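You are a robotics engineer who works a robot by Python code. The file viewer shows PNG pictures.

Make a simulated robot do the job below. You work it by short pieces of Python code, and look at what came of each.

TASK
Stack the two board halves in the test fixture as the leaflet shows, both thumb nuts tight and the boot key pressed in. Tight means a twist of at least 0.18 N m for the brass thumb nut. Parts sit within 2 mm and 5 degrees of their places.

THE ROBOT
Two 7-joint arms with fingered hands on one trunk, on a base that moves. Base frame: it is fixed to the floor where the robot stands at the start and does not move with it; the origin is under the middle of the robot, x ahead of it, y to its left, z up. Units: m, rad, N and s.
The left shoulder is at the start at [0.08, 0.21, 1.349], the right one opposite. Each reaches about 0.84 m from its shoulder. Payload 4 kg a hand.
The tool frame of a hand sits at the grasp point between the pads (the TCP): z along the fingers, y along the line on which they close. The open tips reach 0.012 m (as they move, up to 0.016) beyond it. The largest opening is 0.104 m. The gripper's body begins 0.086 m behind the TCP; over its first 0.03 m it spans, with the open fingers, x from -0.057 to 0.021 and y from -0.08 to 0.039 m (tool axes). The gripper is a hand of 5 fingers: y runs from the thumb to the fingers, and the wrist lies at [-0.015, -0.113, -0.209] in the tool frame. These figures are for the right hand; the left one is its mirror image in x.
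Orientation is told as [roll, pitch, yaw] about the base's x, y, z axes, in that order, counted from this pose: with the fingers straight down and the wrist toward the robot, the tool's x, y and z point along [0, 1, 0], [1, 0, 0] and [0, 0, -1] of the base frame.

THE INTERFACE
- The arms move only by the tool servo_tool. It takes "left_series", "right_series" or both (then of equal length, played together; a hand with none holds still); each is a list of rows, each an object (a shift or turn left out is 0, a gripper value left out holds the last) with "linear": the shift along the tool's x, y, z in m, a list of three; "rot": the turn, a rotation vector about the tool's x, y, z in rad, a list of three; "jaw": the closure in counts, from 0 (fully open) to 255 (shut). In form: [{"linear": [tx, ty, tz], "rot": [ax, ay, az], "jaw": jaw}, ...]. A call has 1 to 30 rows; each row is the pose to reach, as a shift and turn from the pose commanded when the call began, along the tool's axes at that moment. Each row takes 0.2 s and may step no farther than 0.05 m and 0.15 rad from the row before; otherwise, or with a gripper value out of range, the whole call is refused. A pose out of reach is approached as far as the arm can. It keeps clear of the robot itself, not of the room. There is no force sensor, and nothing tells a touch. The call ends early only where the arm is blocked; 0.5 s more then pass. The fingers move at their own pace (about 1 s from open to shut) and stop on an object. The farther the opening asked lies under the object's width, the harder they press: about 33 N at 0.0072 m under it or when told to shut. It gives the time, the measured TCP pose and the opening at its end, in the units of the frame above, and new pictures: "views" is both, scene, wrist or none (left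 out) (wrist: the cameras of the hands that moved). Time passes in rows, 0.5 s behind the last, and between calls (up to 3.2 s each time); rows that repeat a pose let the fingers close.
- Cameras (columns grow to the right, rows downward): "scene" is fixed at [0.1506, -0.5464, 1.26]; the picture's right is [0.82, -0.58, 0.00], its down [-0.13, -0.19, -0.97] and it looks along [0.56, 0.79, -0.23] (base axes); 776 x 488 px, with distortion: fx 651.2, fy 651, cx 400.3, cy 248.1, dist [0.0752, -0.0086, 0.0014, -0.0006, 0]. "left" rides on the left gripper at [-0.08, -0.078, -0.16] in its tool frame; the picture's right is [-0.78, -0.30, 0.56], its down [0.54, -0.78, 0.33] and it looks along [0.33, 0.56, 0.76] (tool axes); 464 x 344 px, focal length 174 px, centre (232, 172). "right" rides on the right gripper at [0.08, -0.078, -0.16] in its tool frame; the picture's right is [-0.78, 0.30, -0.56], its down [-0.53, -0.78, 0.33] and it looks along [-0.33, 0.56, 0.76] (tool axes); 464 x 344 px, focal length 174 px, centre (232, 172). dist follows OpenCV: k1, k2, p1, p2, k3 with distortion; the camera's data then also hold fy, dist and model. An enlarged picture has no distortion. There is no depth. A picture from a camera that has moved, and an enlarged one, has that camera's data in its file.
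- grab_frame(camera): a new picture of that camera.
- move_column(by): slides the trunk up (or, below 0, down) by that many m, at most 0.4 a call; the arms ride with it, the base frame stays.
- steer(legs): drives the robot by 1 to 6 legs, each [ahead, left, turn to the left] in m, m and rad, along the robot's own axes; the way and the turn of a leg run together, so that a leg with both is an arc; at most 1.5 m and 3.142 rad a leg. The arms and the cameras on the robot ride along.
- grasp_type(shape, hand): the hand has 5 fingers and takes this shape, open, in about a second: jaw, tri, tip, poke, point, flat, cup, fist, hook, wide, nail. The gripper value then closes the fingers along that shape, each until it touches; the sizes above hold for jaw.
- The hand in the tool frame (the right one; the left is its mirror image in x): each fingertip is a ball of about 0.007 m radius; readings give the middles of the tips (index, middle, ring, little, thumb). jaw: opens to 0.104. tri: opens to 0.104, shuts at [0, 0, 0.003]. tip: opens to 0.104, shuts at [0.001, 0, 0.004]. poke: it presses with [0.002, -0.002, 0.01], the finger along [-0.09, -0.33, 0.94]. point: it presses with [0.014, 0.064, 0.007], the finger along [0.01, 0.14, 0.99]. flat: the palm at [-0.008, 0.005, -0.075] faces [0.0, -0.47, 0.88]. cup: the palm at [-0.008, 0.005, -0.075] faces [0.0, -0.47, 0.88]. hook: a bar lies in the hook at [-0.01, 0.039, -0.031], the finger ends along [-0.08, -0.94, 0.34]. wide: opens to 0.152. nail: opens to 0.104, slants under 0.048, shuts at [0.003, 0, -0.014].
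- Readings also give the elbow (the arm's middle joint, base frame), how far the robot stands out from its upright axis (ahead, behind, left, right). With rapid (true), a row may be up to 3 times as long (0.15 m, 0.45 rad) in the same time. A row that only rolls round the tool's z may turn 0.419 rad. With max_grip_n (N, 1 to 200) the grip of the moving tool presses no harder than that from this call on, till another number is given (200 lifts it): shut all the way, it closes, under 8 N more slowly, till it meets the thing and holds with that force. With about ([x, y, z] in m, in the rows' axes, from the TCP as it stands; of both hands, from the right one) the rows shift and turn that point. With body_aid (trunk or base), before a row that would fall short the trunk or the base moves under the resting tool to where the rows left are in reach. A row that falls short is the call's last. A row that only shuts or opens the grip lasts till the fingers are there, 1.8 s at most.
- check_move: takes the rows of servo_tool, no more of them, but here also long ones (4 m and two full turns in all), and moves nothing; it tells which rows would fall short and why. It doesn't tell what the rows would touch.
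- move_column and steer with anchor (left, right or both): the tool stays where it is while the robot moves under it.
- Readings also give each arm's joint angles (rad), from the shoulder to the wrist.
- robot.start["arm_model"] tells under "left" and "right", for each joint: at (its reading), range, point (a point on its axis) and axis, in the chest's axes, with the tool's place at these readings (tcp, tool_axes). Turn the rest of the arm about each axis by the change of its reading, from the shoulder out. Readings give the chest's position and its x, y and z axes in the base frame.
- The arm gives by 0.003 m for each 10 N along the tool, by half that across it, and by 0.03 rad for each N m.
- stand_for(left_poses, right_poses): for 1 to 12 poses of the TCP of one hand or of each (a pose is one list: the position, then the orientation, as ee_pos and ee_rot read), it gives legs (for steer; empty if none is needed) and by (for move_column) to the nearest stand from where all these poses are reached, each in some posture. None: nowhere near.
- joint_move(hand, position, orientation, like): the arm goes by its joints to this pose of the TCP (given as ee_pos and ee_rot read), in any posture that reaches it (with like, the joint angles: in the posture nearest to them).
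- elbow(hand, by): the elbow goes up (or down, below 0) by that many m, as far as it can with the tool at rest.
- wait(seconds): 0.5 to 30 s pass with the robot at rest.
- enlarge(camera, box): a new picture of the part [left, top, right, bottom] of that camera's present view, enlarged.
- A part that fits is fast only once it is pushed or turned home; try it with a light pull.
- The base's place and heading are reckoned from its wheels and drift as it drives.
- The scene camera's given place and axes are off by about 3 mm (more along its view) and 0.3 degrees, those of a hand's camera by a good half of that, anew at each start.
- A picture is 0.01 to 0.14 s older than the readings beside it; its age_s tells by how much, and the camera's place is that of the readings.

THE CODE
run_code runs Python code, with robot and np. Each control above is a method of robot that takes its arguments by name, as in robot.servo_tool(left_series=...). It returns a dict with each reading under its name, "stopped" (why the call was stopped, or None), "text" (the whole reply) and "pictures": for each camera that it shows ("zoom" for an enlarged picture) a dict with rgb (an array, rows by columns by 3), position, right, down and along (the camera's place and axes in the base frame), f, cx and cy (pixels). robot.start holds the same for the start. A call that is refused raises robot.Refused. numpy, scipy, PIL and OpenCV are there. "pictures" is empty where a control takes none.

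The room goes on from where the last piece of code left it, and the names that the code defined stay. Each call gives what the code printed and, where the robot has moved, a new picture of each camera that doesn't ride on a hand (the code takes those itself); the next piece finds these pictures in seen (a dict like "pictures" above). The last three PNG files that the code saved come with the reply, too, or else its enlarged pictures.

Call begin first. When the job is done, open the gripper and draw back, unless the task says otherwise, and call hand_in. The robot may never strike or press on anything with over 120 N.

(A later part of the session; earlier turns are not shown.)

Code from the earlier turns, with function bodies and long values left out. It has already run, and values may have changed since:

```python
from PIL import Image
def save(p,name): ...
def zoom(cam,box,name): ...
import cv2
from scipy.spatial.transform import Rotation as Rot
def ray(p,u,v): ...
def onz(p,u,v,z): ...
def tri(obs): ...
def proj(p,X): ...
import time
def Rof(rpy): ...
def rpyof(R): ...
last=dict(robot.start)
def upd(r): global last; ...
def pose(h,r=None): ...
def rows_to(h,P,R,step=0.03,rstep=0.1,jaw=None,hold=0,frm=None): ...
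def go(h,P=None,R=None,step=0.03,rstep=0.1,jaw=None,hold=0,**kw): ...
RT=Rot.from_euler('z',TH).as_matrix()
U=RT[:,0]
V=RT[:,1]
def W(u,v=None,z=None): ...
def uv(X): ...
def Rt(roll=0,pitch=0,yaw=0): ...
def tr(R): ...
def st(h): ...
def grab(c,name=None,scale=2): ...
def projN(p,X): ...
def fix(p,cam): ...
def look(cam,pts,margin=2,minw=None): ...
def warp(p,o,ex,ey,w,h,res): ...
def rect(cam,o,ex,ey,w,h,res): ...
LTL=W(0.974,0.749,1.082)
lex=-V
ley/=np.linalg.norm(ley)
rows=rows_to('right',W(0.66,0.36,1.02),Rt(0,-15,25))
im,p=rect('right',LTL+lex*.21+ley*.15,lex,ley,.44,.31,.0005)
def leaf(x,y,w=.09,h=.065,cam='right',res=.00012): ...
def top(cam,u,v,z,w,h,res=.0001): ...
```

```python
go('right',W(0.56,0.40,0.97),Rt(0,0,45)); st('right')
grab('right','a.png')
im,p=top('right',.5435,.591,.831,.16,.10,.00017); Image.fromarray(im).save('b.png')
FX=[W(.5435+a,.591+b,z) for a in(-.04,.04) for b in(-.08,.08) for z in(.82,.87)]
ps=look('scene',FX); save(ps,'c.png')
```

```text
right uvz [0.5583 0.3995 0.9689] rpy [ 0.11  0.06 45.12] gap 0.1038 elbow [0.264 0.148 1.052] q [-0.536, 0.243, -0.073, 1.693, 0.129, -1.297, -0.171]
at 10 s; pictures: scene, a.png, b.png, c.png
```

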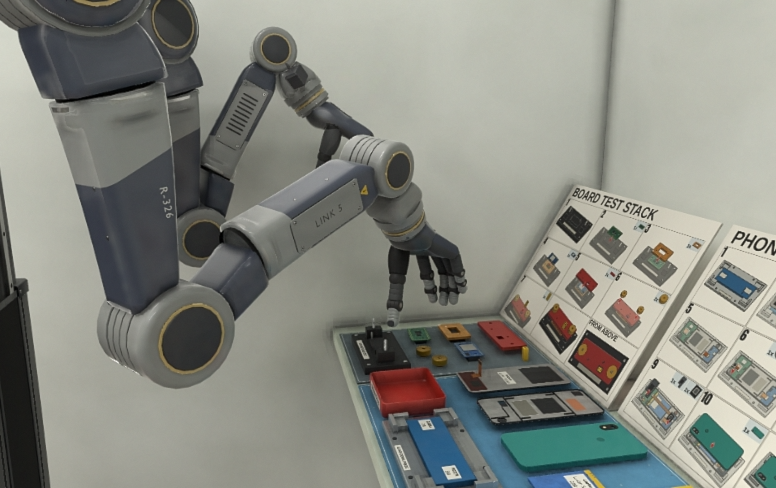

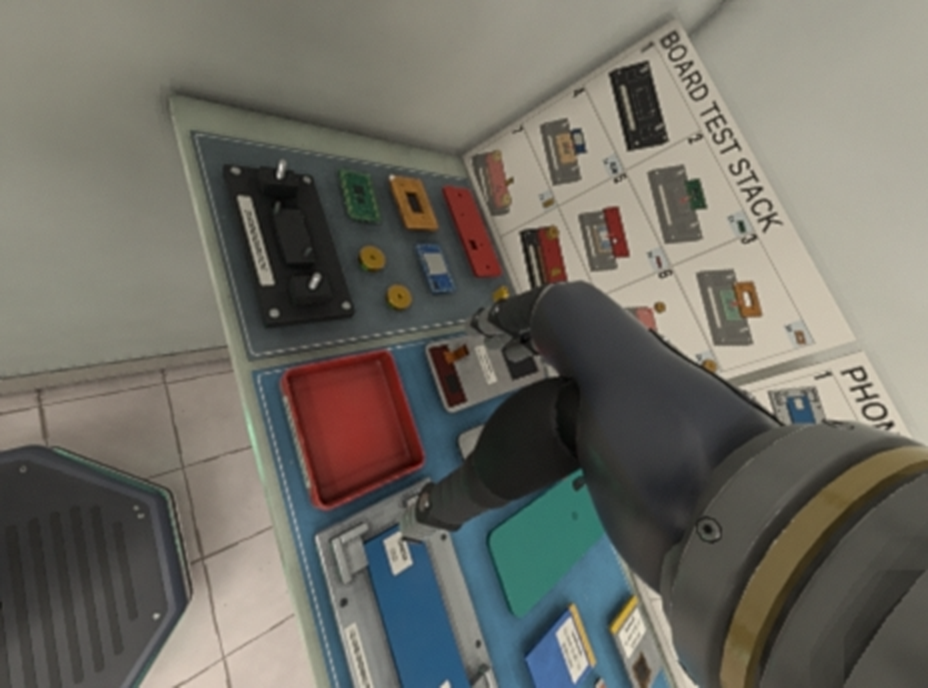

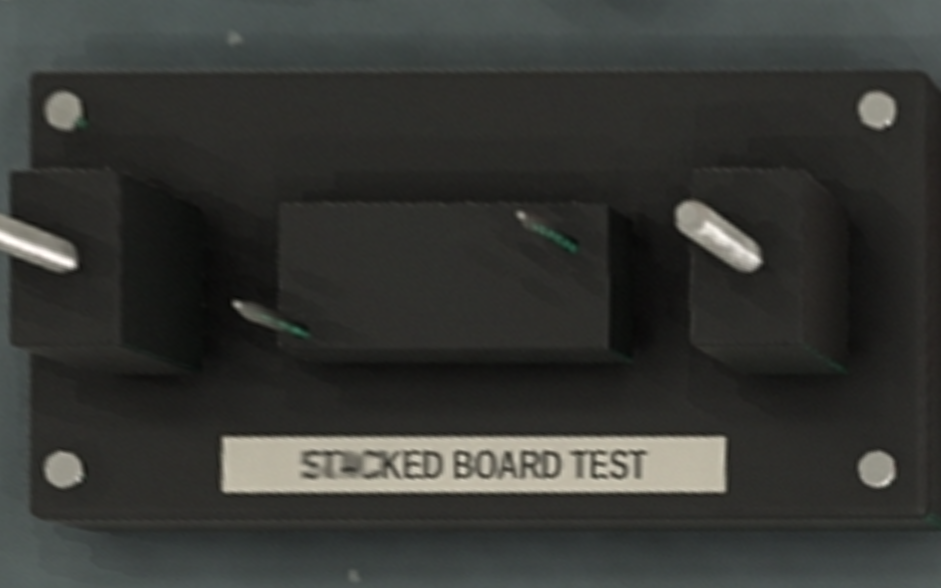

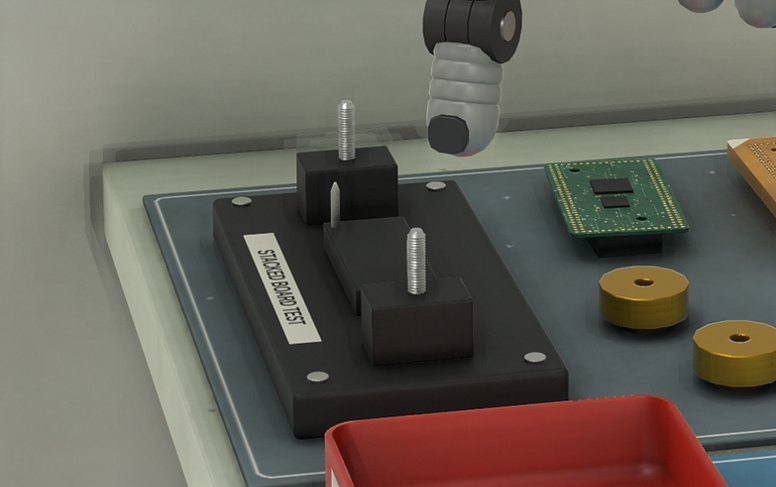

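```python
from scipy import ndimage, optimize
FE={'sFL':([.5748,.6603,.832],.0032,1),'sFR':([.575,.5219,.832],.0032,1),'sNL':([.5138,.6603,.832],.0032,1),'sNR':([.5139,.5219,.832],.0032,1),
'oL':([.6853,.6696,.833],.0015,-1),'oR':([.6994,.625,.833],.0015,-1),'gL':([.6196,.672,.829],.0015,-1),'gR':([.6298,.627,.829],.0015,-1),
'bL':([.6843,.581,.829],.0015,-1),'bR':([.6985,.5369,.829],.0015,-1),'rsR':([.7792,.5903,.832],.002,-1),'rR':([.7743,.5568,.832],.003,-1),
'rL':([.7743,.665,.832],.003,-1),'rsL':([.7652,.6343,.832],.002,-1),'nA':([.6178,.573,.83],.0024,-1),'nB':([.6335,.527,.83],.0024,-1)}
FE={k:[np.array(v[0]),v[1],v[2]] for k,v in FE.items()}
def detect(p,X,r,pol,search=.004,res=.0001):
    half=search+2*r+.001
    im=warp(p,W(X),-V,-U,2*half,2*half,res); n=im.shape[0]
    g=im.astype(np.float32).max(2); g=np.log(g+15)
    rr=r/res; k=int(rr*1.7)+1; yy,xx=np.mgrid[-k:k+1,-k:k+1]; d=np.hypot(xx,yy)
    a=np.clip(rr+.5-d,0,1); b=np.clip(1.55*rr+.5-d,0,1)-a
    resp=pol*cv2.filter2D(g,-1,(a/a.sum()-b/b.sum()).astype(np.float32))
    yy,xx=np.mgrid[:n,:n]; c=half/res-.5
    m=np.hypot(xx-c,yy-c)<search/res
    rs=np.where(m,resp,-9); j,i=np.unravel_index(rs.argmax(),rs.shape)
    top_=np.clip(resp-0.8*resp[j,i],0,None)*(np.hypot(xx-i,yy-j)<rr*.8)
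    if top_.sum()>0: i,j=(top_*xx).sum()/top_.sum(),(top_*yy).sum()/top_.sum()
    Y=np.array(X)+[-(j-c)*res,-(i-c)*res,0]
    vis=im.copy(); cv2.circle(vis,(int(i*16),int(j*16)),int(rr*1.25*16),(255,0,255),1,cv2.LINE_AA,4)
    return Y,float(rs.max()),cv2.resize(vis,(110,110),interpolation=cv2.INTER_AREA)
def camR(p):
    M=np.array([p['right'],p['down'],p['along']]).T; u_,_,vt=np.linalg.svd(M); return u_@vt
VIEWS=[]
def capture(cam,names=None,search=.004):
    full=grab(cam); H_,W_=full['rgb'].shape[:2]; obs={}; tiles=[]; pics=[]
    for k in (names or FE):
        X,r,pol=FE[k]; px=projN(fix(full,cam),W(X))
        if not(6<px[0]<W_-6 and 6<px[1]<H_-6): tiles.append(np.zeros((110,110,3),np.uint8)); continue
        p=None
        for q in pics:
            z=projN(q,W(X))
            if 70<z[0]<W_-70 and 70<z[1]<H_-70: p=q
        if p is None: p=look(cam,[W(X)]); pics.append(p)
        Y,s,t=detect(p,X,r,pol,search); q=camR(p).T@(W(Y)-p['position'])
        obs[k]=(q[:2]/q[2],s); cv2.putText(t,'%s %.2f'%(k,s),(2,10),0,.35,(255,255,0)); tiles.append(t)
    v=dict(cam=cam,pos=np.array(full.get('pos0',full['position'])),R=full.get('R0',camR(full)),obs=obs,tiles=tiles,tcp=pose(cam) if cam!='scene' else None)
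    return v
def montage(vs,name,ncol=16):
    rows=[np.hstack(v['tiles']) for v in vs]; Image.fromarray(np.vstack(rows)).save(name)
t0=time.time()
vs=[capture(c) for c in('right','left','scene')]; print(time.time()-t0)
VIEWS+=vs; montage(vs,'a.png')
```

```text
23.241197109222412
at 10 s; pictures: a.png
```

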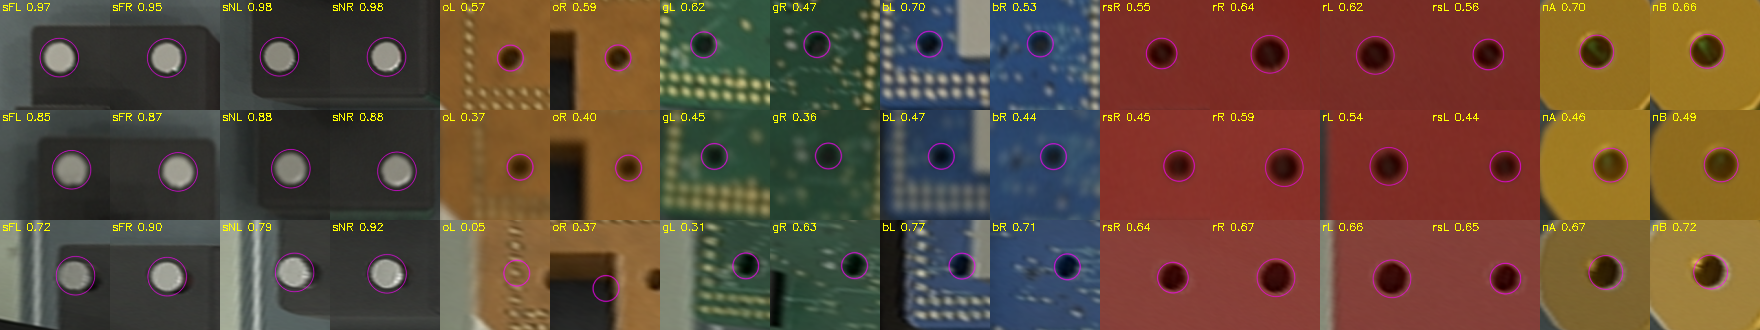

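```python
vs=[]
for P,R in [((.66,.44,.94),Rt(0,0,35)),((.54,.44,.92),Rt(0,-15,15)),((.64,.42,.93),Rt(0,0,80))]:
    go('right',W(P),R); st('right'); vs.append(capture('right'))
go('right',W(.56,.25,1.0),Rt(0,0,20)); st('right')
VIEWS+=vs; montage(vs,'a.png')
```

```text
right uvz [0.6608 0.4417 0.9396] rpy [ 0.   -0.06 35.21] gap 0.1038 elbow [0.332 0.194 1.082] q [-0.555, 0.531, -0.059, 1.208, 0.033, -1.087, -0.005]
right uvz [0.5378 0.4404 0.9195] rpy [  0.06 -14.95  14.93] gap 0.1038 elbow [0.23  0.132 1.05 ] q [-0.846, 0.096, -0.178, 1.557, -0.674, -1.025, 0.937]
right uvz [0.6391 0.4199 0.9306] rpy [ 0.34 -0.4  79.9 ] gap 0.1038 elbow [0.362 0.181 1.092] q [-0.387, 0.606, -0.044, 1.063, 0.572, -1.306, -1.018]
right uvz [0.5587 0.2499 0.9996] rpy [ 0.06  0.17 20.03] gap 0.1038 elbow [0.214 0.119 1.048] q [-0.346, 0.049, 0.051, 2.023, 0.033, -1.429, -0.051]
at 19 s; pictures: scene, a.png
```

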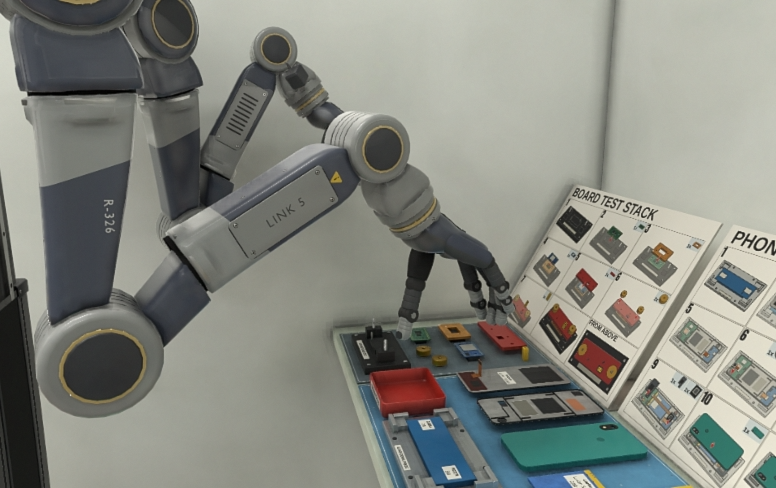

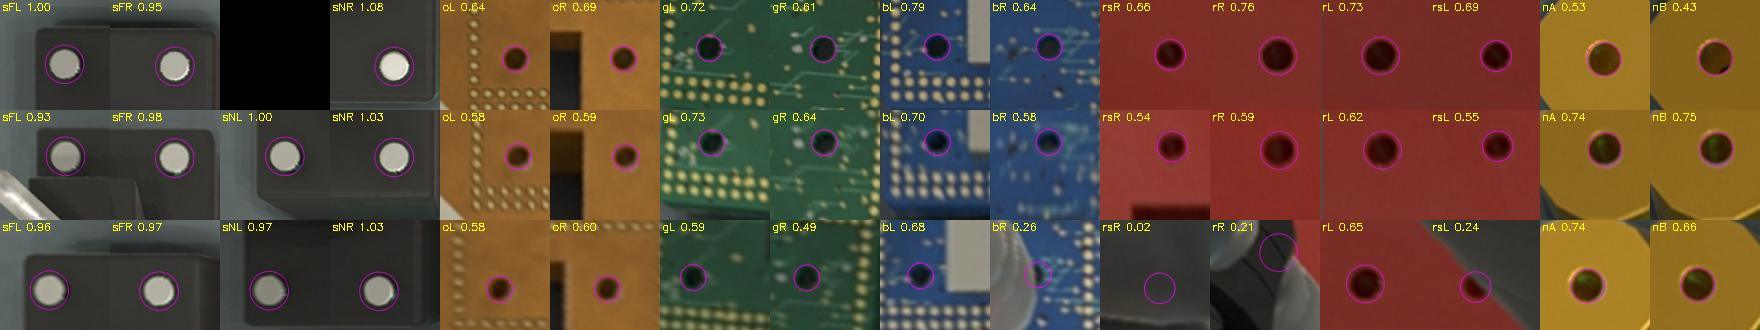

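```python
vs=[]
for P,R in [((.58,.62,.97),Rt()),((.68,.63,.93),Rt(0,0,10)),((.60,.60,.95),Rt(0,0,45)),((.54,.60,.92),Rt(0,0,0))]:
    go('left',W(P),R); st('left'); vs.append(capture('left'))
VIEWS+=vs; montage(vs,'a.png'); grab('left','b.png');
```

```text
left uvz [0.5795 0.6191 0.971 ] rpy [-0.06  0.17 -0.14] gap 0.1037 elbow [0.21  0.548 1.049] q [0.74, 0.044, -0.398, 1.922, 0.223, -1.351, -0.318]
left uvz [0.6801 0.6288 0.93  ] rpy [0.06 0.23 9.89] gap 0.1037 elbow [0.276 0.592 1.059] q [0.574, 0.307, -0.445, 1.51, 0.096, -1.143, 0.061]
left uvz [0.599  0.5976 0.9512] rpy [-0.17  0.06 45.12] gap 0.1037 elbow [0.231 0.56  1.048] q [0.398, 0.108, -0.485, 1.787, -0.436, -1.454, 0.843]
left uvz [0.5385 0.5977 0.9192] rpy [ 0.23 -0.17  0.09] gap 0.1037 elbow [0.149 0.505 1.058] q [0.623, -0.199, -0.253, 1.932, 0.197, -1.136, -0.415]
at 26 s; pictures: scene, a.png, b.png
```

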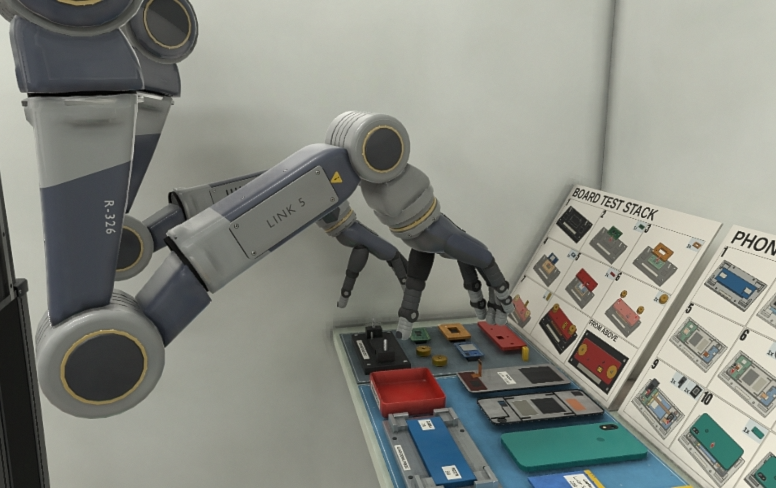

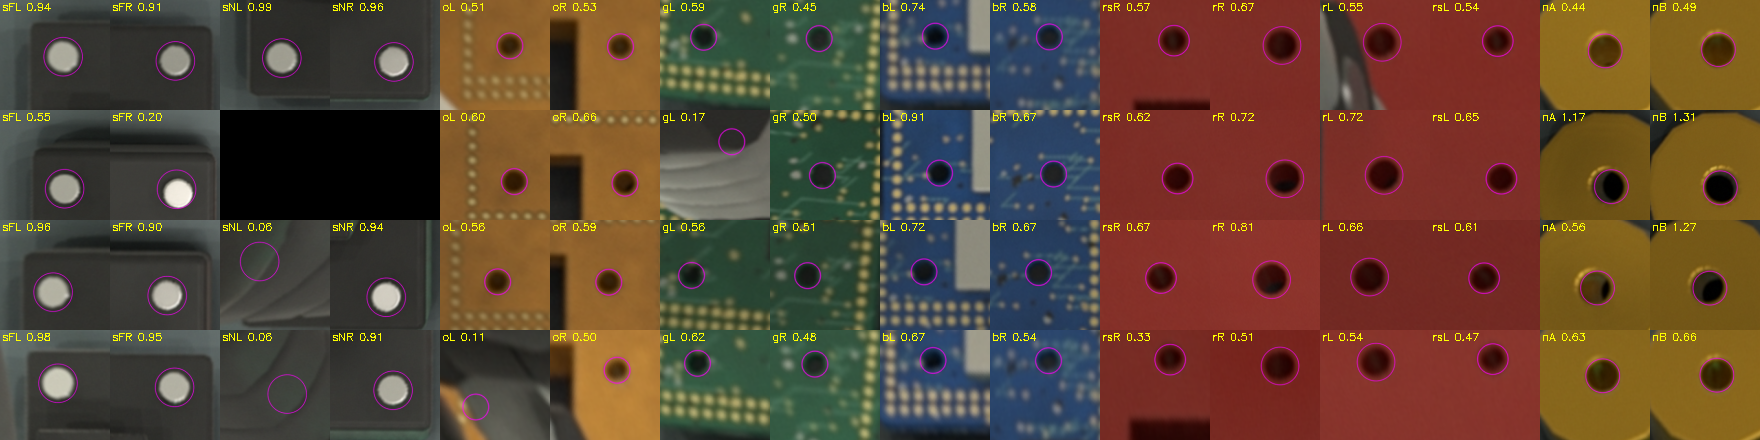

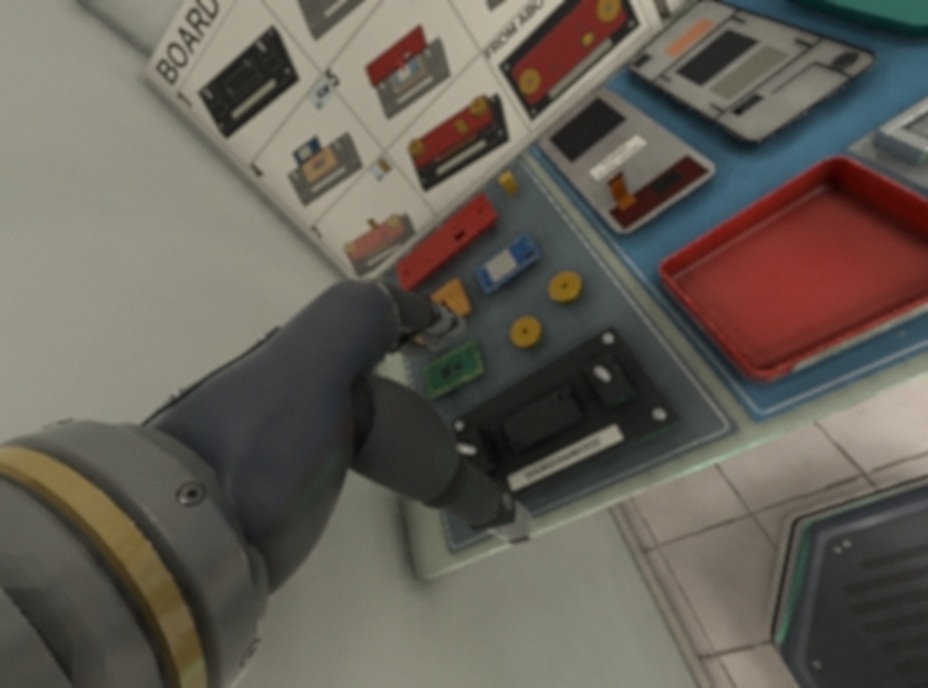

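```python
def apply(pos,R,x,pivot=None):
    dR=Rot.from_rotvec(R@x[3:]).as_matrix()
    pv=pos if pivot is None else pivot
    return pv+dR@(pos-pv)+R@x[:3], dR@R
def bundle(VIEWS,names,verbose=True):
    cams=['left','right','scene']; n=len(names); idx={k:i for i,k in enumerate(names)}
    ob=[(j,idx[k],o[0]) for j,v in enumerate(VIEWS) for k,o in v['obs'].items() if k in idx and o[1]>(.7 if k[0]=='s' else .3) and not(k[0]=='n' and o[1]>1) and (k not in v.get('bad',()))]
    J=np.array([o[0] for o in ob]);I=np.array([o[1] for o in ob]);Q=np.array([o[2] for o in ob])
    x0=np.concatenate([np.array([FE[k][0] for k in names]).ravel()*1000,np.zeros(18+6*len(VIEWS))])
    def cams_of(x):
        M=x[3*n:3*n+18].reshape(3,6)/1000; N=x[3*n+18:].reshape(-1,6)/1000; out=[]
        for v,nn in zip(VIEWS,N):
            p,R=apply(v['pos'],v['R'],M[cams.index(v['cam'])])
            if v['cam']!='scene': p,R=apply(p,R,nn,v['tcp'][0])
            out.append((p,R))
        return out
    def res(x,raw=False):
        X=(x[:3*n].reshape(n,3)/1000)@RT.T; C=cams_of(x)
        P=np.array([c[0] for c in C])[J];R=np.array([c[1] for c in C])[J]
        q=np.einsum('nij,ni->nj',R,X[I]-P); e=(q[:,:2]/q[:,2:]-Q)*q[:,2:]*1000
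        if raw: return e
        r=e/.1; r=np.sign(r)*np.sqrt(2*(np.sqrt(1+r*r)-1))
        M=x[3*n:3*n+18].reshape(3,6); N=x[3*n+18:].reshape(-1,6)
        return np.concatenate([r.ravel(),(M/np.array([[1.5]*3+[3]*3]*2+[[6]*3+[8]*3])).ravel(),(N/np.array([.5]*3+[2]*3)).ravel()])
    s=optimize.least_squares(res,x0)
    x=s.x;e=res(x,True)
    if verbose:
        print('rms',e.std(),[(J[i],names[I[i]],e[i].round(2)) for i in np.where(np.abs(e).max(1)>.3)[0]])
        print(x[3*n:3*n+18].reshape(3,6).round(2)); print(x[3*n+18:].reshape(-1,6).round(2))
    return {k:x[3*i:3*i+3]/1000 for k,i in idx.items()},dict(zip(cams,x[3*n:3*n+18].reshape(3,6)/1000)),cams_of(x)
VIEWS[2]['bad']=('oL','oR','gL')
PT,MOUNT,CV=bundle(VIEWS,list(FE))
for k in PT: print(k,(PT[k]*1000).round(2))
```

```text
rms 0.04503773821722233 [(np.int64(8), 'nA', array([-0.42, -0.11]))]
[[ 0.68 -0.41  0.37 -1.79  0.13 -0.51]
 [ 0.11 -0.43 -1.71 -0.98  0.7   1.76]
 [-0.67  0.91  5.62  4.79 -1.34  3.11]]
[[-0.36  0.05 -0.19 -0.18  1.32  0.96]
 [-0.2  -0.16  0.27  1.41 -1.59  1.37]
 [ 0.   -0.    0.   -0.   -0.   -0.  ]
 [-0.5  -0.19  0.5   0.06 -1.22 -0.2 ]
 [ 0.44 -0.03 -0.74  0.82 -0.45 -0.24]
 [ 0.44  0.12  0.24 -1.16  0.65  0.29]
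 [ 0.56  0.3  -0.44 -1.09  0.16 -0.27]
 [-0.74 -0.55  0.24 -0.06 -0.83 -1.34]
 [ 0.42  0.53 -0.31 -0.73  1.2   1.03]
 [ 0.04 -0.16  0.28 -0.5   0.9  -0.96]]
sFL [571.73 654.79 838.72]
sFR [571.33 519.32 838.8 ]
sNL [511.92 654.87 838.85]
sNR [511.5  519.5  838.89]
oL [682.31 664.41 837.52]
oR [696.07 620.53 837.59]
gL [618.89 670.36 833.92]
gR [628.79 625.37 834.01]
bL [682.76 579.49 833.81]
bR [696.63 535.67 833.86]
rsR [773.72 585.51 838.38]
rR [768.59 552.63 838.45]
rL [768.93 660.13 838.43]
rsL [759.93 629.35 838.43]
nA [614.9  569.63 836.58]
nB [630.35 524.33 836.58]
at 26 s; pictures: none, as the robot has not moved
```

```python
import inspect
DIST=[('sFL','sFR',136),('sNL','sNR',136),('rL','rR',108)]
def bundle(VIEWS,names,verbose=True):
    cams=['left','right','scene']; n=len(names); idx={k:i for i,k in enumerate(names)}
    ob=[(j,idx[k],o[0]) for j,v in enumerate(VIEWS) for k,o in v['obs'].items() if k in idx and o[1]>(.7 if k[0]=='s' else .3) and not(k[0]=='n' and o[1]>1) and (k not in v.get('bad',()))]
    J=np.array([o[0] for o in ob]);I=np.array([o[1] for o in ob]);Q=np.array([o[2] for o in ob])
    x0=np.concatenate([np.array([FE[k][0] for k in names]).ravel()*1000,np.zeros(18+6*len(VIEWS))])
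    def cams_of(x):
        M=x[3*n:3*n+18].reshape(3,6)/1000; N=x[3*n+18:].reshape(-1,6)/1000; out=[]
        for v,nn in zip(VIEWS,N):
            p,R=apply(v['pos'],v['R'],M[cams.index(v['cam'])])
            if v['cam']!='scene': p,R=apply(p,R,nn,v['tcp'][0])
            out.append((p,R))
        return out
    def res(x,raw=False):
        Xm=x[:3*n].reshape(n,3); X=(Xm/1000)@RT.T; C=cams_of(x)
        P=np.array([c[0] for c in C])[J];R=np.array([c[1] for c in C])[J]
        q=np.einsum('nij,ni->nj',R,X[I]-P); e=(q[:,:2]/q[:,2:]-Q)*q[:,2:]*1000
        if raw: return e
        r=e/.06; r=np.sign(r)*np.sqrt(2*(np.sqrt(1+r*r)-1))
        M=x[3*n:3*n+18].reshape(3,6); N=x[3*n+18:].reshape(-1,6)
        dd=[(np.linalg.norm(Xm[idx[a]]-Xm[idx[b]])-d)/.08 for a,b,d in DIST if a in idx and b in idx]
        return np.concatenate([r.ravel(),dd,(M/np.array([[1.5]*3+[3]*3]*2+[[6]*3+[8]*3])).ravel(),(N/np.array([.5]*3+[1.5]*3)).ravel()])
    s=optimize.least_squares(res,x0)
    x=s.x;e=res(x,True)
    if verbose:
        print('rms',e.std()); print(x[3*n:3*n+18].reshape(3,6).round(2)); print(x[3*n+18:].reshape(-1,6).round(2))
    return {k:x[3*i:3*i+3]/1000 for k,i in idx.items()},dict(zip(cams,x[3*n:3*n+18].reshape(3,6)/1000)),cams_of(x)
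PT,MOUNT,CV=bundle(VIEWS,list(FE))
for k in PT: print(k,(PT[k]*1000).round(2)); FE[k][0]=PT[k].copy()
LOC={}
def setcam(p,pos,R):
    p['position']=pos;p['right'],p['down'],p['along']=R[:,0],R[:,1],R[:,2]
def fix(p,cam):
    if 'pos0' not in p: p['pos0']=np.array(p['position']);p['R0']=camR(p)
    p['cam']=cam
    if cam in LOC and np.allclose(LOC[cam][0],p['pos0'],atol=1e-6) and np.allclose(LOC[cam][1],p['R0'],atol=1e-6): setcam(p,*LOC[cam][2:])
    else: setcam(p,*apply(p['pos0'],p['R0'],MOUNT[cam]))
    return p
STATIC=list(FE)
def localize(cam,names=None,name=None,search=.003):
    names=names or STATIC; LOC.pop(cam,None)
    v=capture(cam,names,search); ks=[k for k,o in v['obs'].items() if o[1]>(.7 if k[0]=='s' else .38) and not(k[0]=='n' and o[1]>1)]
    p0,R0_=apply(v['pos'],v['R'],MOUNT[cam]); pv=v['tcp'][0] if cam!='scene' else p0
    def err(x,ks):
        p,R=apply(p0,R0_,x/1000,pv); q=(np.array([W(FE[k][0]) for k in ks])-p)@R
        return (q[:,:2]/q[:,2:]-np.array([v['obs'][k][0] for k in ks]))*q[:,2:]*1000
    def res(x):
        r=err(x,ks)/.06; r=np.sign(r)*np.sqrt(np.log1p(r*r/4)*4)
        return np.concatenate([r.ravel(),x/np.array([.6]*3+[1.5]*3)])
    s0=optimize.least_squares(lambda x:np.concatenate([err(x,ks).ravel()/.2,x/np.array([.6]*3+[1.5]*3)]),np.zeros(6),loss='soft_l1')
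    x=optimize.least_squares(res,s0.x).x; p,R=apply(p0,R0_,x/1000,pv); LOC[cam]=(v['pos'],v['R'],p,R)
    e=np.linalg.norm(err(x,ks),axis=1)
    print(cam,'loc n',len(ks),'shift uvz mm',uv(R0_@x[:3]).round(2),'rot mrad',uv(R0_@x[3:]).round(1),'med err %.2f'%np.median(e),{k:round(float(a),2) for k,a in zip(ks,e) if a>.2})
    if name: montage([v],name)
    return v,(R0_@x[:3]/1000,R0_@x[3:]/1000)
localize('left');localize('right');localize('scene');
FC=np.mean([PT[k] for k in('sFL','sFR','sNL','sNR')],0); print(FC)
d=PT['sFL']+PT['sNL']-PT['sFR']-PT['sNR']; FY=np.degrees(np.arctan2(-d[0],d[1])); print(FY)
pl=look('left',[W(FC+[a,b,.015]) for a in(-.015,.015) for b in(-.06,.06)]); Image.fromarray(pl['rgb']).resize((928,688),Image.LANCZOS).save('a.png')
ps=look('scene',[W(FC+[0,0,.01])]); save(ps,'b.png')
```

```text
rms 0.04566807380045554
[[ 0.76 -0.43  0.06 -2.19  0.14 -0.43]
 [ 0.05  0.05 -2.05 -1.12  0.54  1.77]
 [-0.68  0.91  1.71  4.5  -1.35  3.22]]
[[-0.39  0.13 -0.35 -0.09  1.3   0.91]
 [-0.43 -0.12 -0.32  1.47 -1.47  1.38]
 [-0.    0.    0.   -0.    0.    0.  ]
 [-0.35 -0.34  0.8   0.27 -1.26 -0.14]
 [ 0.43  0.01 -0.88  0.68 -0.48 -0.59]
 [ 0.32  0.21  0.2  -1.05  0.58  0.27]
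 [ 0.54  0.36 -0.43 -1.08  0.06 -0.18]
 [-0.8  -0.8   0.61 -0.25 -0.67 -1.22]
 [ 0.55  0.44 -0.19 -0.36  0.93  0.99]
 [ 0.22  0.07  0.33 -0.43  1.07 -1.05]]
sFL [571.68 655.21 837.7 ]
sFR [571.28 519.2  837.82]
sNL [511.64 655.33 837.8 ]
sNR [511.23 519.36 837.92]
oL [682.71 664.89 836.45]
oR [696.51 620.82 836.54]
gL [619.03 670.85 832.86]
gR [628.97 625.68 832.96]
bL [683.15 579.62 832.76]
bR [697.06 535.62 832.82]
rsR [774.47 585.67 837.33]
rR [769.3  552.65 837.41]
rL [769.68 660.61 837.33]
rsL [760.63 629.68 837.37]
nA [615.02 569.72 835.56]
nB [630.53 524.23 835.57]
left loc n 14 shift uvz mm [ 0.1  -0.07 -0.3 ] rot mrad [-1.2  1.2  1. ] med err 0.05 {}
right loc n 15 shift uvz mm [ 0.18  0.55 -0.62] rot mrad [-0.9  0.8 -0.2] med err 0.05 {}
scene loc n 14 shift uvz mm [ 0.15  0.09 -0.07] rot mrad [0.  0.  0.1] med err 0.04 {}
[0.5415 0.5873 0.8378]
-0.17071640640234842
at 26 s; pictures: a.png, b.png
```

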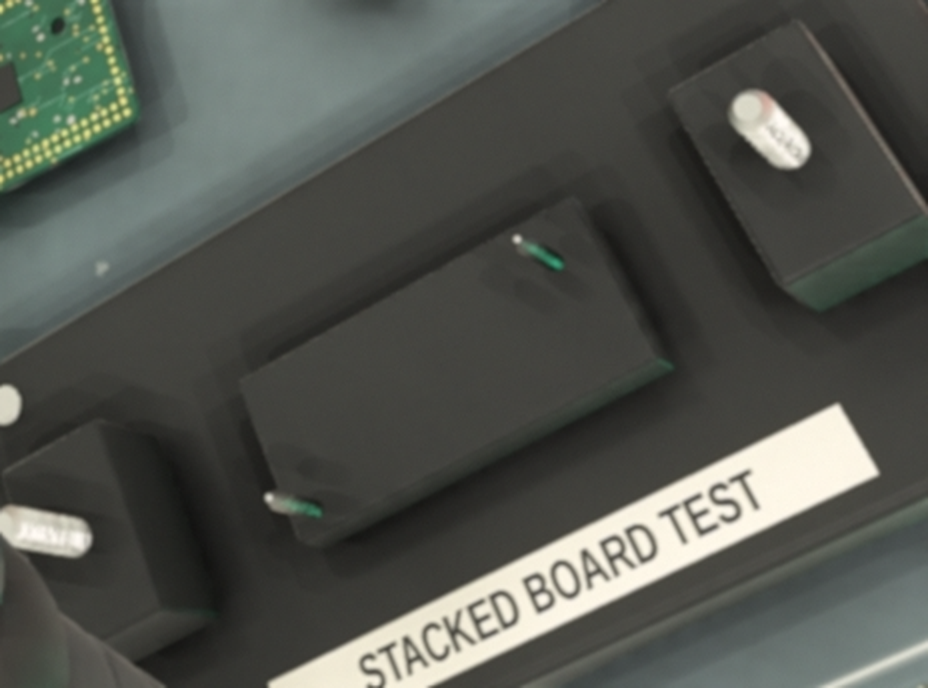

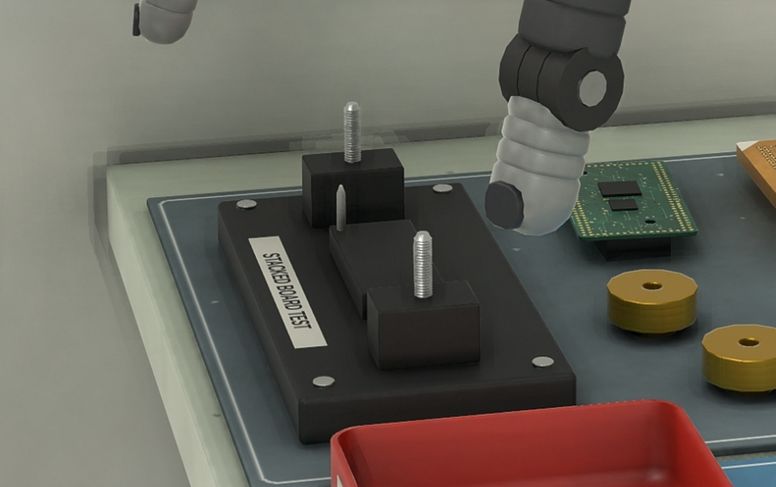

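```python
def T2(a,b):
    X,e=tri([(pl,a[0]/2,a[1]/2),(ps,*b)]); return ((uv(X)-[FC[0],FC[1],0])*1000).round(2),e
print('dowelL tip',T2((269,497),(340.7,185)))
print('dowelL base',T2((314,511),(341,229)))
print('studR tip',T2((748,104),(422,233)))
print('studR base',T2((790,150),(424,294)))
print('studL base',T2((74,538),(352.5,160)))
print('postR corner NR',T2((925,215),(378,314)))
print('postR corner FR',T2((798,20),(480,308)))
print('ped NL',T2((304,540),(329,227)))
for z in(.8605,):
    print('dowelR',(uv(onz(pl,517/2,240/2,z))-FC)*1000)
# part model from red plate
c=(PT['rL']+PT['rR'])/2; ev=(PT['rL']-PT['rR']); ev/=np.linalg.norm(ev); eu=np.array([ev[1],-ev[0],0])
for k in('rsL','rsR'): print(k,(PT[k]-c)@eu*1000,(PT[k]-c)@ev*1000)
```

```text
dowelL tip (array([ -8.94,  22.87, 858.45]), [0.06, 0.06])
dowelL base (array([ -9.01,  23.29, 844.79]), [0.01, 0.01])
studR tip (array([ -0.11, -54.17, 872.15]), [0.29, 0.29])
studR base (array([ -0.18, -54.1 , 854.37]), [0.22, 0.22])
studL base (array([  0.22,  54.31, 854.09]), [0.07, 0.07])
postR corner NR (array([-14.24, -62.73, 853.47]), [0.05, 0.05])
postR corner FR (array([ 13.76, -62.85, 852.66]), [0.13, 0.13])
ped NL (array([-11.88,  26.26, 844.58]), [0.15, 0.15])
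dowelR [  4.0269 -21.4245  22.6913]
rsL -8.945457979256341 23.016502298848565
rsR 5.049844286740209 -20.950931477139452
at 26 s; pictures: none, as the robot has not moved
```

```python
go('right',W(.55,.20,1.12),Rt(0,0,0))
go('left',W(.62,.62,.92),Rt())
def tips(h): return np.array(last[h+'_fingertips'])*1000
for shp in('tri','nail','tip'):
    r=upd(robot.grasp_type(shape=shp,hand='left')); print(shp,r['left_finger_gap'],tips('left').round(1).tolist())
    for j in(120,145,170,200):
        go('left',jaw=j,hold=3); print(j,last['left_finger_gap'],tips('left').round(1).tolist())
        if j==170: save(look('scene',[W(.62,.62,.94)]),shp+'.png')
st('left')
```

```text
tri 0.1018 [[-8.1, 58.3, 3.5], [9.1, 59.3, 3.6], [24.8, -7.1, -53.1], [35.6, -8.2, -57.1], [-0.3, -58.5, 2.0]]
120 0.0541 [[-9.9, 33.8, 3.3], [9.8, 33.9, 3.9], [24.5, -6.4, -55.3], [36.4, -8.5, -61.6], [0.4, -36.0, 3.0]]
145 0.0444 [[-8.5, 29.0, 4.0], [8.8, 29.1, 3.8], [24.5, -6.4, -55.3], [36.6, -8.0, -60.4], [0.2, -29.7, 2.4]]
170 0.034 [[-8.4, 23.5, 3.3], [8.8, 23.6, 4.2], [24.7, -7.6, -56.3], [36.8, -7.9, -61.8], [0.5, -25.0, 3.0]]
200 0.0221 [[-8.9, 18.4, 3.6], [8.6, 18.4, 4.3], [25.1, -7.3, -55.6], [36.8, -7.9, -61.8], [0.1, -18.9, 2.9]]
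nail 0.0922 [[-0.6, 57.6, 1.5], [9.3, -3.1, -45.0], [25.1, -7.3, -55.6], [36.8, -7.9, -61.8], [0.6, -59.1, 1.7]]
120 0.0543 [[-0.6, 33.8, -7.9], [9.2, -2.7, -46.7], [24.8, -7.5, -56.9], [36.6, -8.5, -62.1], [0.2, -36.4, -9.2]]
145 0.0437 [[-1.1, 28.9, -14.5], [8.6, -4.0, -46.5], [24.8, -7.5, -56.9], [36.9, -7.3, -61.4], [-1.9, -29.7, -14.4]]
170 0.0346 [[-1.5, 24.4, -14.6], [8.6, -4.0, -46.5], [24.4, -8.1, -55.6], [35.5, -7.7, -61.9], [-2.5, -24.5, -15.2]]
200 0.0223 [[-2.9, 17.2, -13.8], [8.6, -4.0, -46.5], [25.1, -6.8, -54.4], [37.2, -8.4, -61.4], [-1.9, -19.3, -14.6]]
tip 0.0931 [[0.5, 57.5, 1.7], [8.6, -4.0, -46.5], [25.1, -6.8, -54.4], [37.2, -8.4, -61.4], [-0.5, -57.6, 2.5]]
120 0.0538 [[0.2, 35.3, 3.4], [8.6, -4.0, -46.5], [25.1, -6.8, -54.4], [35.6, -7.3, -61.6], [0.2, -34.8, 2.4]]
145 0.0454 [[-0.1, 29.4, 4.6], [8.6, -4.0, -46.5], [25.1, -6.8, -54.4], [35.6, -7.3, -61.6], [0.4, -31.0, 3.2]]
170 0.0342 [[0.1, 24.9, 4.0], [8.6, -4.0, -46.5], [24.9, -6.9, -55.7], [35.4, -8.1, -62.2], [0.2, -25.2, 3.1]]
200 0.0221 [[-0.3, 17.5, 4.0], [8.6, -4.0, -46.5], [24.9, -6.9, -55.7], [35.4, -8.1, -62.2], [0.5, -19.7, 3.1]]
left uvz [0.6188 0.6174 0.9198] rpy [ 0.17 -0.06  0.15] gap 0.0221 elbow [0.224 0.552 1.047] q [0.576, 0.096, -0.298, 1.684, 0.202, -1.148, -0.288]
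at 50 s; pictures: scene, tri.png, nail.png, tip.png
```

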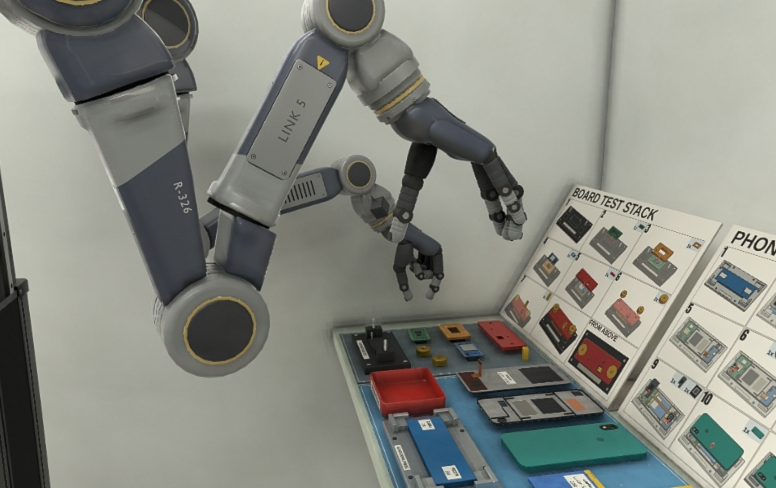

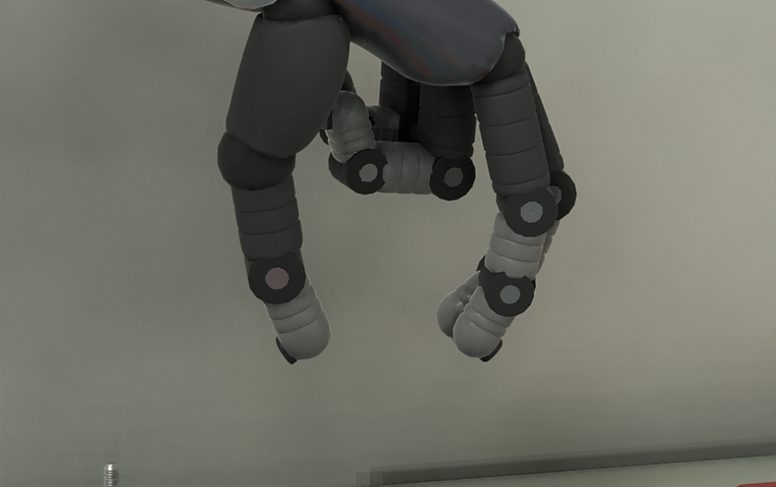

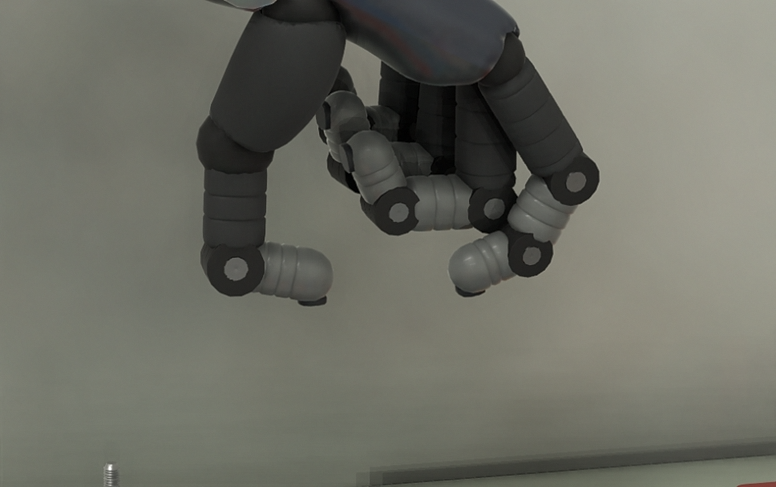

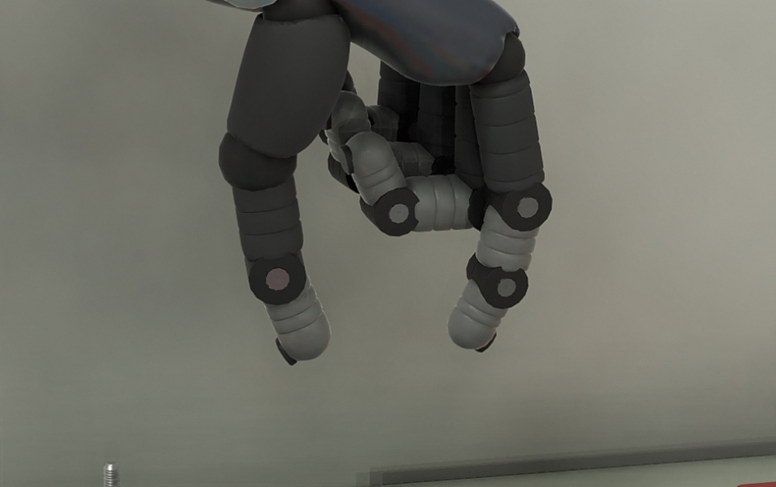

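```python
upd(robot.grasp_type(shape='tri',hand='left'))
def boardpose(L,R):
    d=R-L; th=np.arctan2(d[1],d[0])-np.arctan2(-44,14); Rz=Rot.from_euler('z',th).as_matrix()
    return (L+R)/2-Rz@np.array([-.002,.001,0]),np.degrees(th)
GP=boardpose(PT['gL'],PT['gR']);OP=boardpose(PT['oL'],PT['oR']);BP=boardpose(PT['bL'],PT['bR']);print(GP,OP,BP)
go('left',W(GP[0]+[0,0,.04]),Rt(0,0,GP[1]),jaw=130,hold=3); st('left'); print(tips('left'))
localize('left',name='c.png')
pl=look('left',[W(GP[0]+[a,b,c]) for a in(-.035,.035) for b in(-.035,.035) for c in(0,.04)]); 
def up2(p,name): Image.fromarray(p['rgb']).resize((928,688),Image.LANCZOS).save(name)
def mark(p,pts,name,r=None,s=None):
    s=s or (2 if p['rgb'].shape[1]<500 else 1)
    im=cv2.resize(p['rgb'],None,fx=s,fy=s,interpolation=cv2.INTER_CUBIC).copy()
    for X in pts:
        c=projN(p,X)*s-.5; rad=(r*p['f']*s/((X-p['position'])@p['along'])) if r else 2
        cv2.circle(im,(int(c[0]*16),int(c[1]*16)),int(rad*16),(255,0,255),1,cv2.LINE_AA,4)
    Image.fromarray(im).save(name)
def tipsW(h):
    p,R=pose(h); return p+np.array(last[h+'_fingertips'])@R.T
mark(pl,tipsW('left')[[0,1,4]],'a.png',.007)
ps=look('scene',[W(GP[0]+[0,0,.02])]); mark(ps,tipsW('left')[[0,1,4]],'b.png',.007)
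```

```text
(array([0.6259, 0.6471, 0.8329]), np.float64(-5.243953096263392)) (array([0.6916, 0.6418, 0.8365]), np.float64(-0.2559644128508618)) (array([0.6921, 0.5566, 0.8328]), np.float64(-0.10093311088186473))
left uvz [0.6264 0.6485 0.8729] rpy [-0.17 -0.29 -5.07] gap 0.049 elbow [0.232 0.563 1.051] q [0.635, 0.138, -0.251, 1.482, 0.361, -1.044, -0.555]
[[ -8.8  31.5   4.3]
 [  8.8  30.6   4. ]
 [ 24.9  -6.9 -55.7]
 [ 35.4  -8.1 -62.2]
 [  0.6 -31.7   3.2]]
left loc n 14 shift uvz mm [0.78 0.34 0.13] rot mrad [ 0.8 -0.8  0.4] med err 0.05 {'nA': 0.26}
at 52 s; pictures: scene, c.png, a.png, b.png
```

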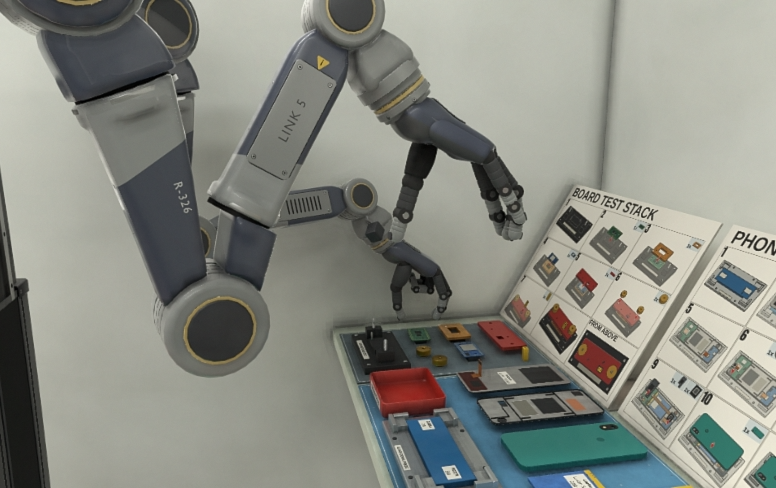

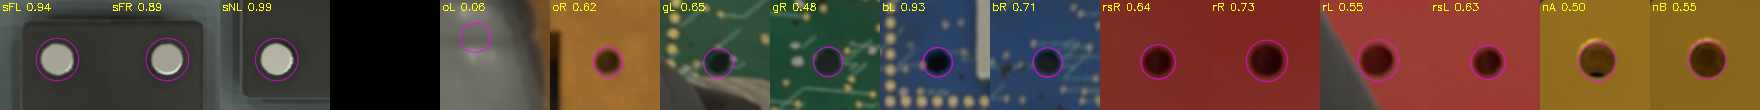

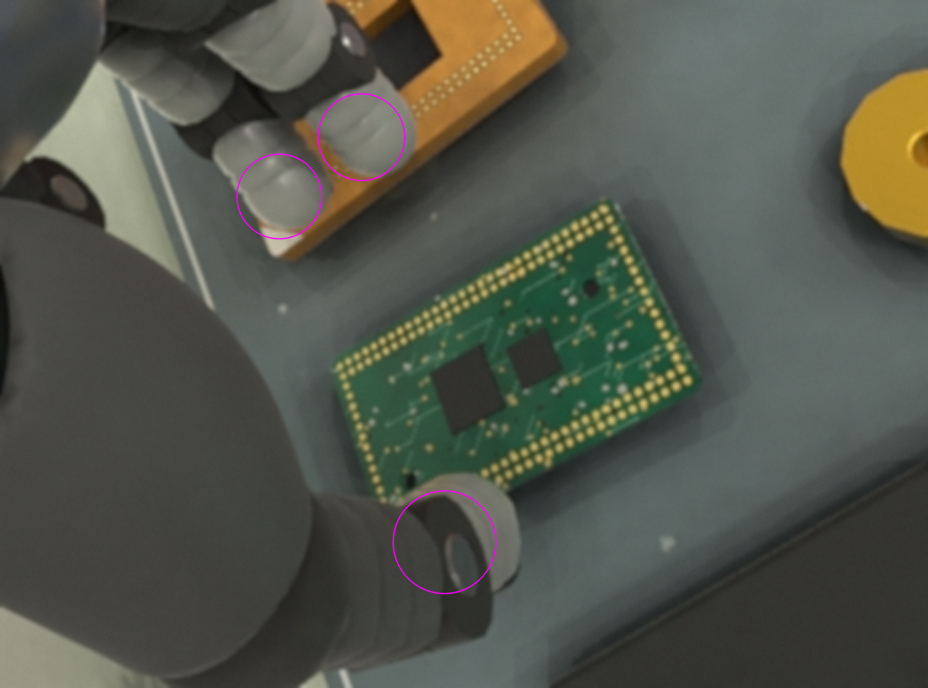

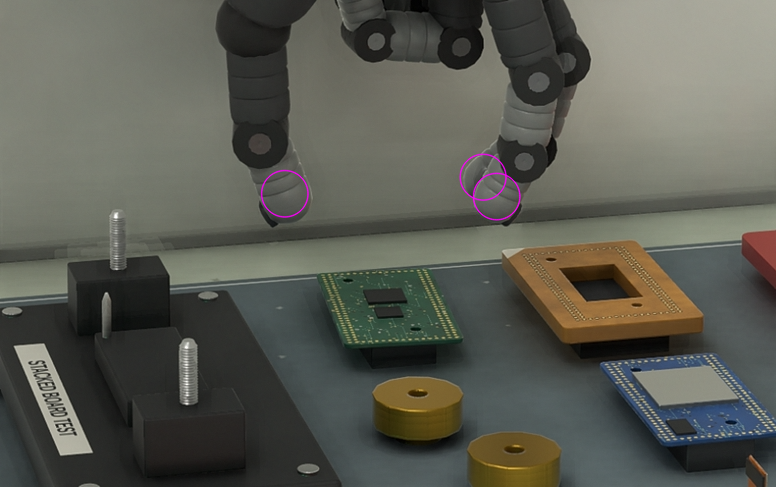

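```python
def T3(a,b):
    X,e=tri([(pl,a[0]/2,a[1]/2),(ps,*b)]); return (uv(X)*1000).round(2),e
print(T3((434,216),(486,282)),T3((667,543),(281,357)))
Image.fromarray(warp(pl,W(GP[0]),Rt(0,0,GP[1])@[-1,0,0],Rt(0,0,GP[1])@[0,-1,0],.08,.05,.0001)).save('a.png')
def side(cam,X,w=.06,h=.04,res=.00008,yaw=0,p=None):
    # vertical plane through X facing -v (yaw 0)
    ex=Rt(0,0,yaw)@[0,1,0]; ey=np.array([0,0,-1.])
    if p is None: return rect(cam,W(X),ex,ey,w,h,res)[0]
    return warp(p,W(X),ex,ey,w,h,res)
e=GP[0]+uv(Rt(0,0,GP[1])@[-.031,0,0])
im=side('scene',e,.05,.03,.00006,GP[1]); Image.fromarray(im).save('b.png'); print(e,im.shape)
```

```text
(array([655.  , 642.45, 839.41]), [0.52, 0.52]) (array([590.69, 638.45, 822.72]), [0.16, 0.16])
[0.6231 0.6162 0.8329] (499, 833, 3)
at 52 s; pictures: a.png, b.png
```

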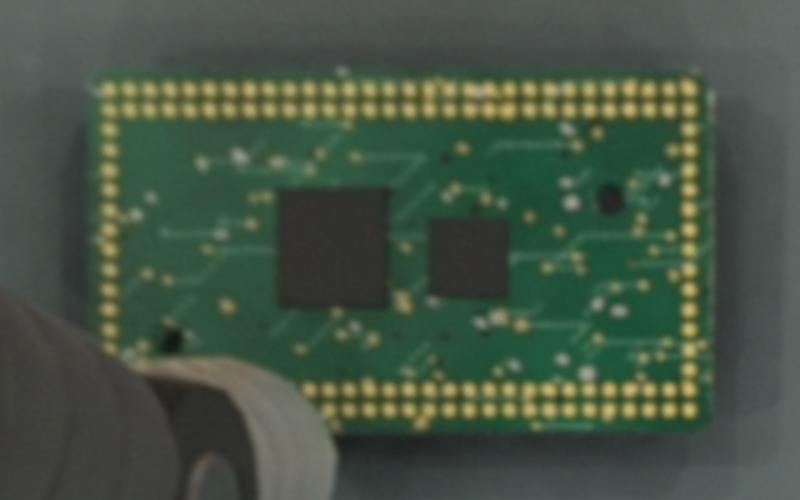

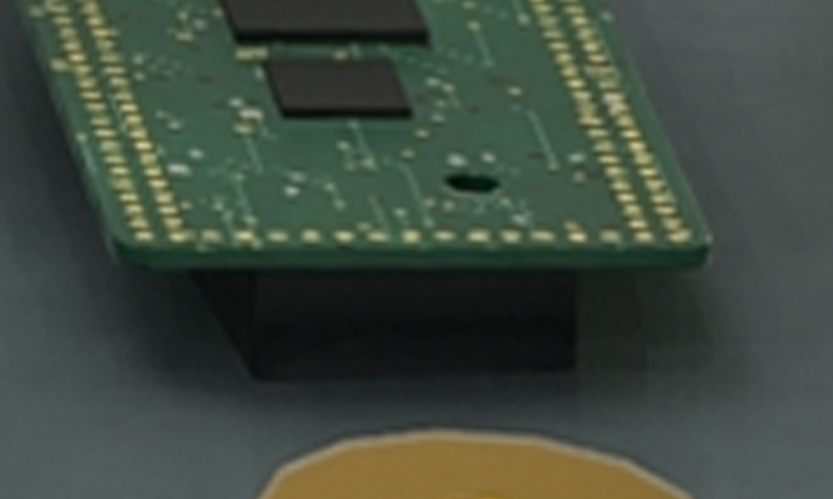

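```python
def true_tcp(h,names=None,name=None):
    v,(dp,dr)=localize(h,names,name); p,R=pose(h)
    return p+dp,Rot.from_rotvec(dr).as_matrix()@R
def pics(X,h='left',ext=.04):
    global pl,ps
    pl=look(h,[W(np.array(X)+[a,b,0]) for a in(-ext,ext) for b in(-ext,ext)]); up2(pl,'a.png')
    ps=look('scene',[W(X)]); save(ps,'b.png')
G=GP[0].copy()
go('left',W(G[0],G[1],.848),Rt(0,0,GP[1]),jaw=138,step=.01,hold=1)
go('left',W(G[0],G[1],.838),step=.005,hold=1); st('left')
p,R=true_tcp('left',['sFL','sFR','gR','bL','bR','nA','nB','rR','rsR','oR']); print(uv(p),tr(R),tips('left')[[0,1,4]])
pics(G)
```

```text
left uvz [0.6259 0.6468 0.8395] rpy [-0.17 -0.29 -5.07] gap 0.0484 elbow [0.233 0.56  1.051] q [0.63, 0.129, -0.25, 1.377, 0.382, -0.935, -0.6]
left loc n 10 shift uvz mm [ 1.8  -0.82  0.16] rot mrad [-0.7  0.  -0.7] med err 0.04 {'oR': 0.65}
[0.6277 0.646  0.8397] [-0.2141 -0.2888 -5.1053] [[ -8.8  31.5   4.3]
 [  8.8  30.6   4. ]
 [  0.7 -33.3   2.5]]
at 54 s; pictures: scene, a.png, b.png
```

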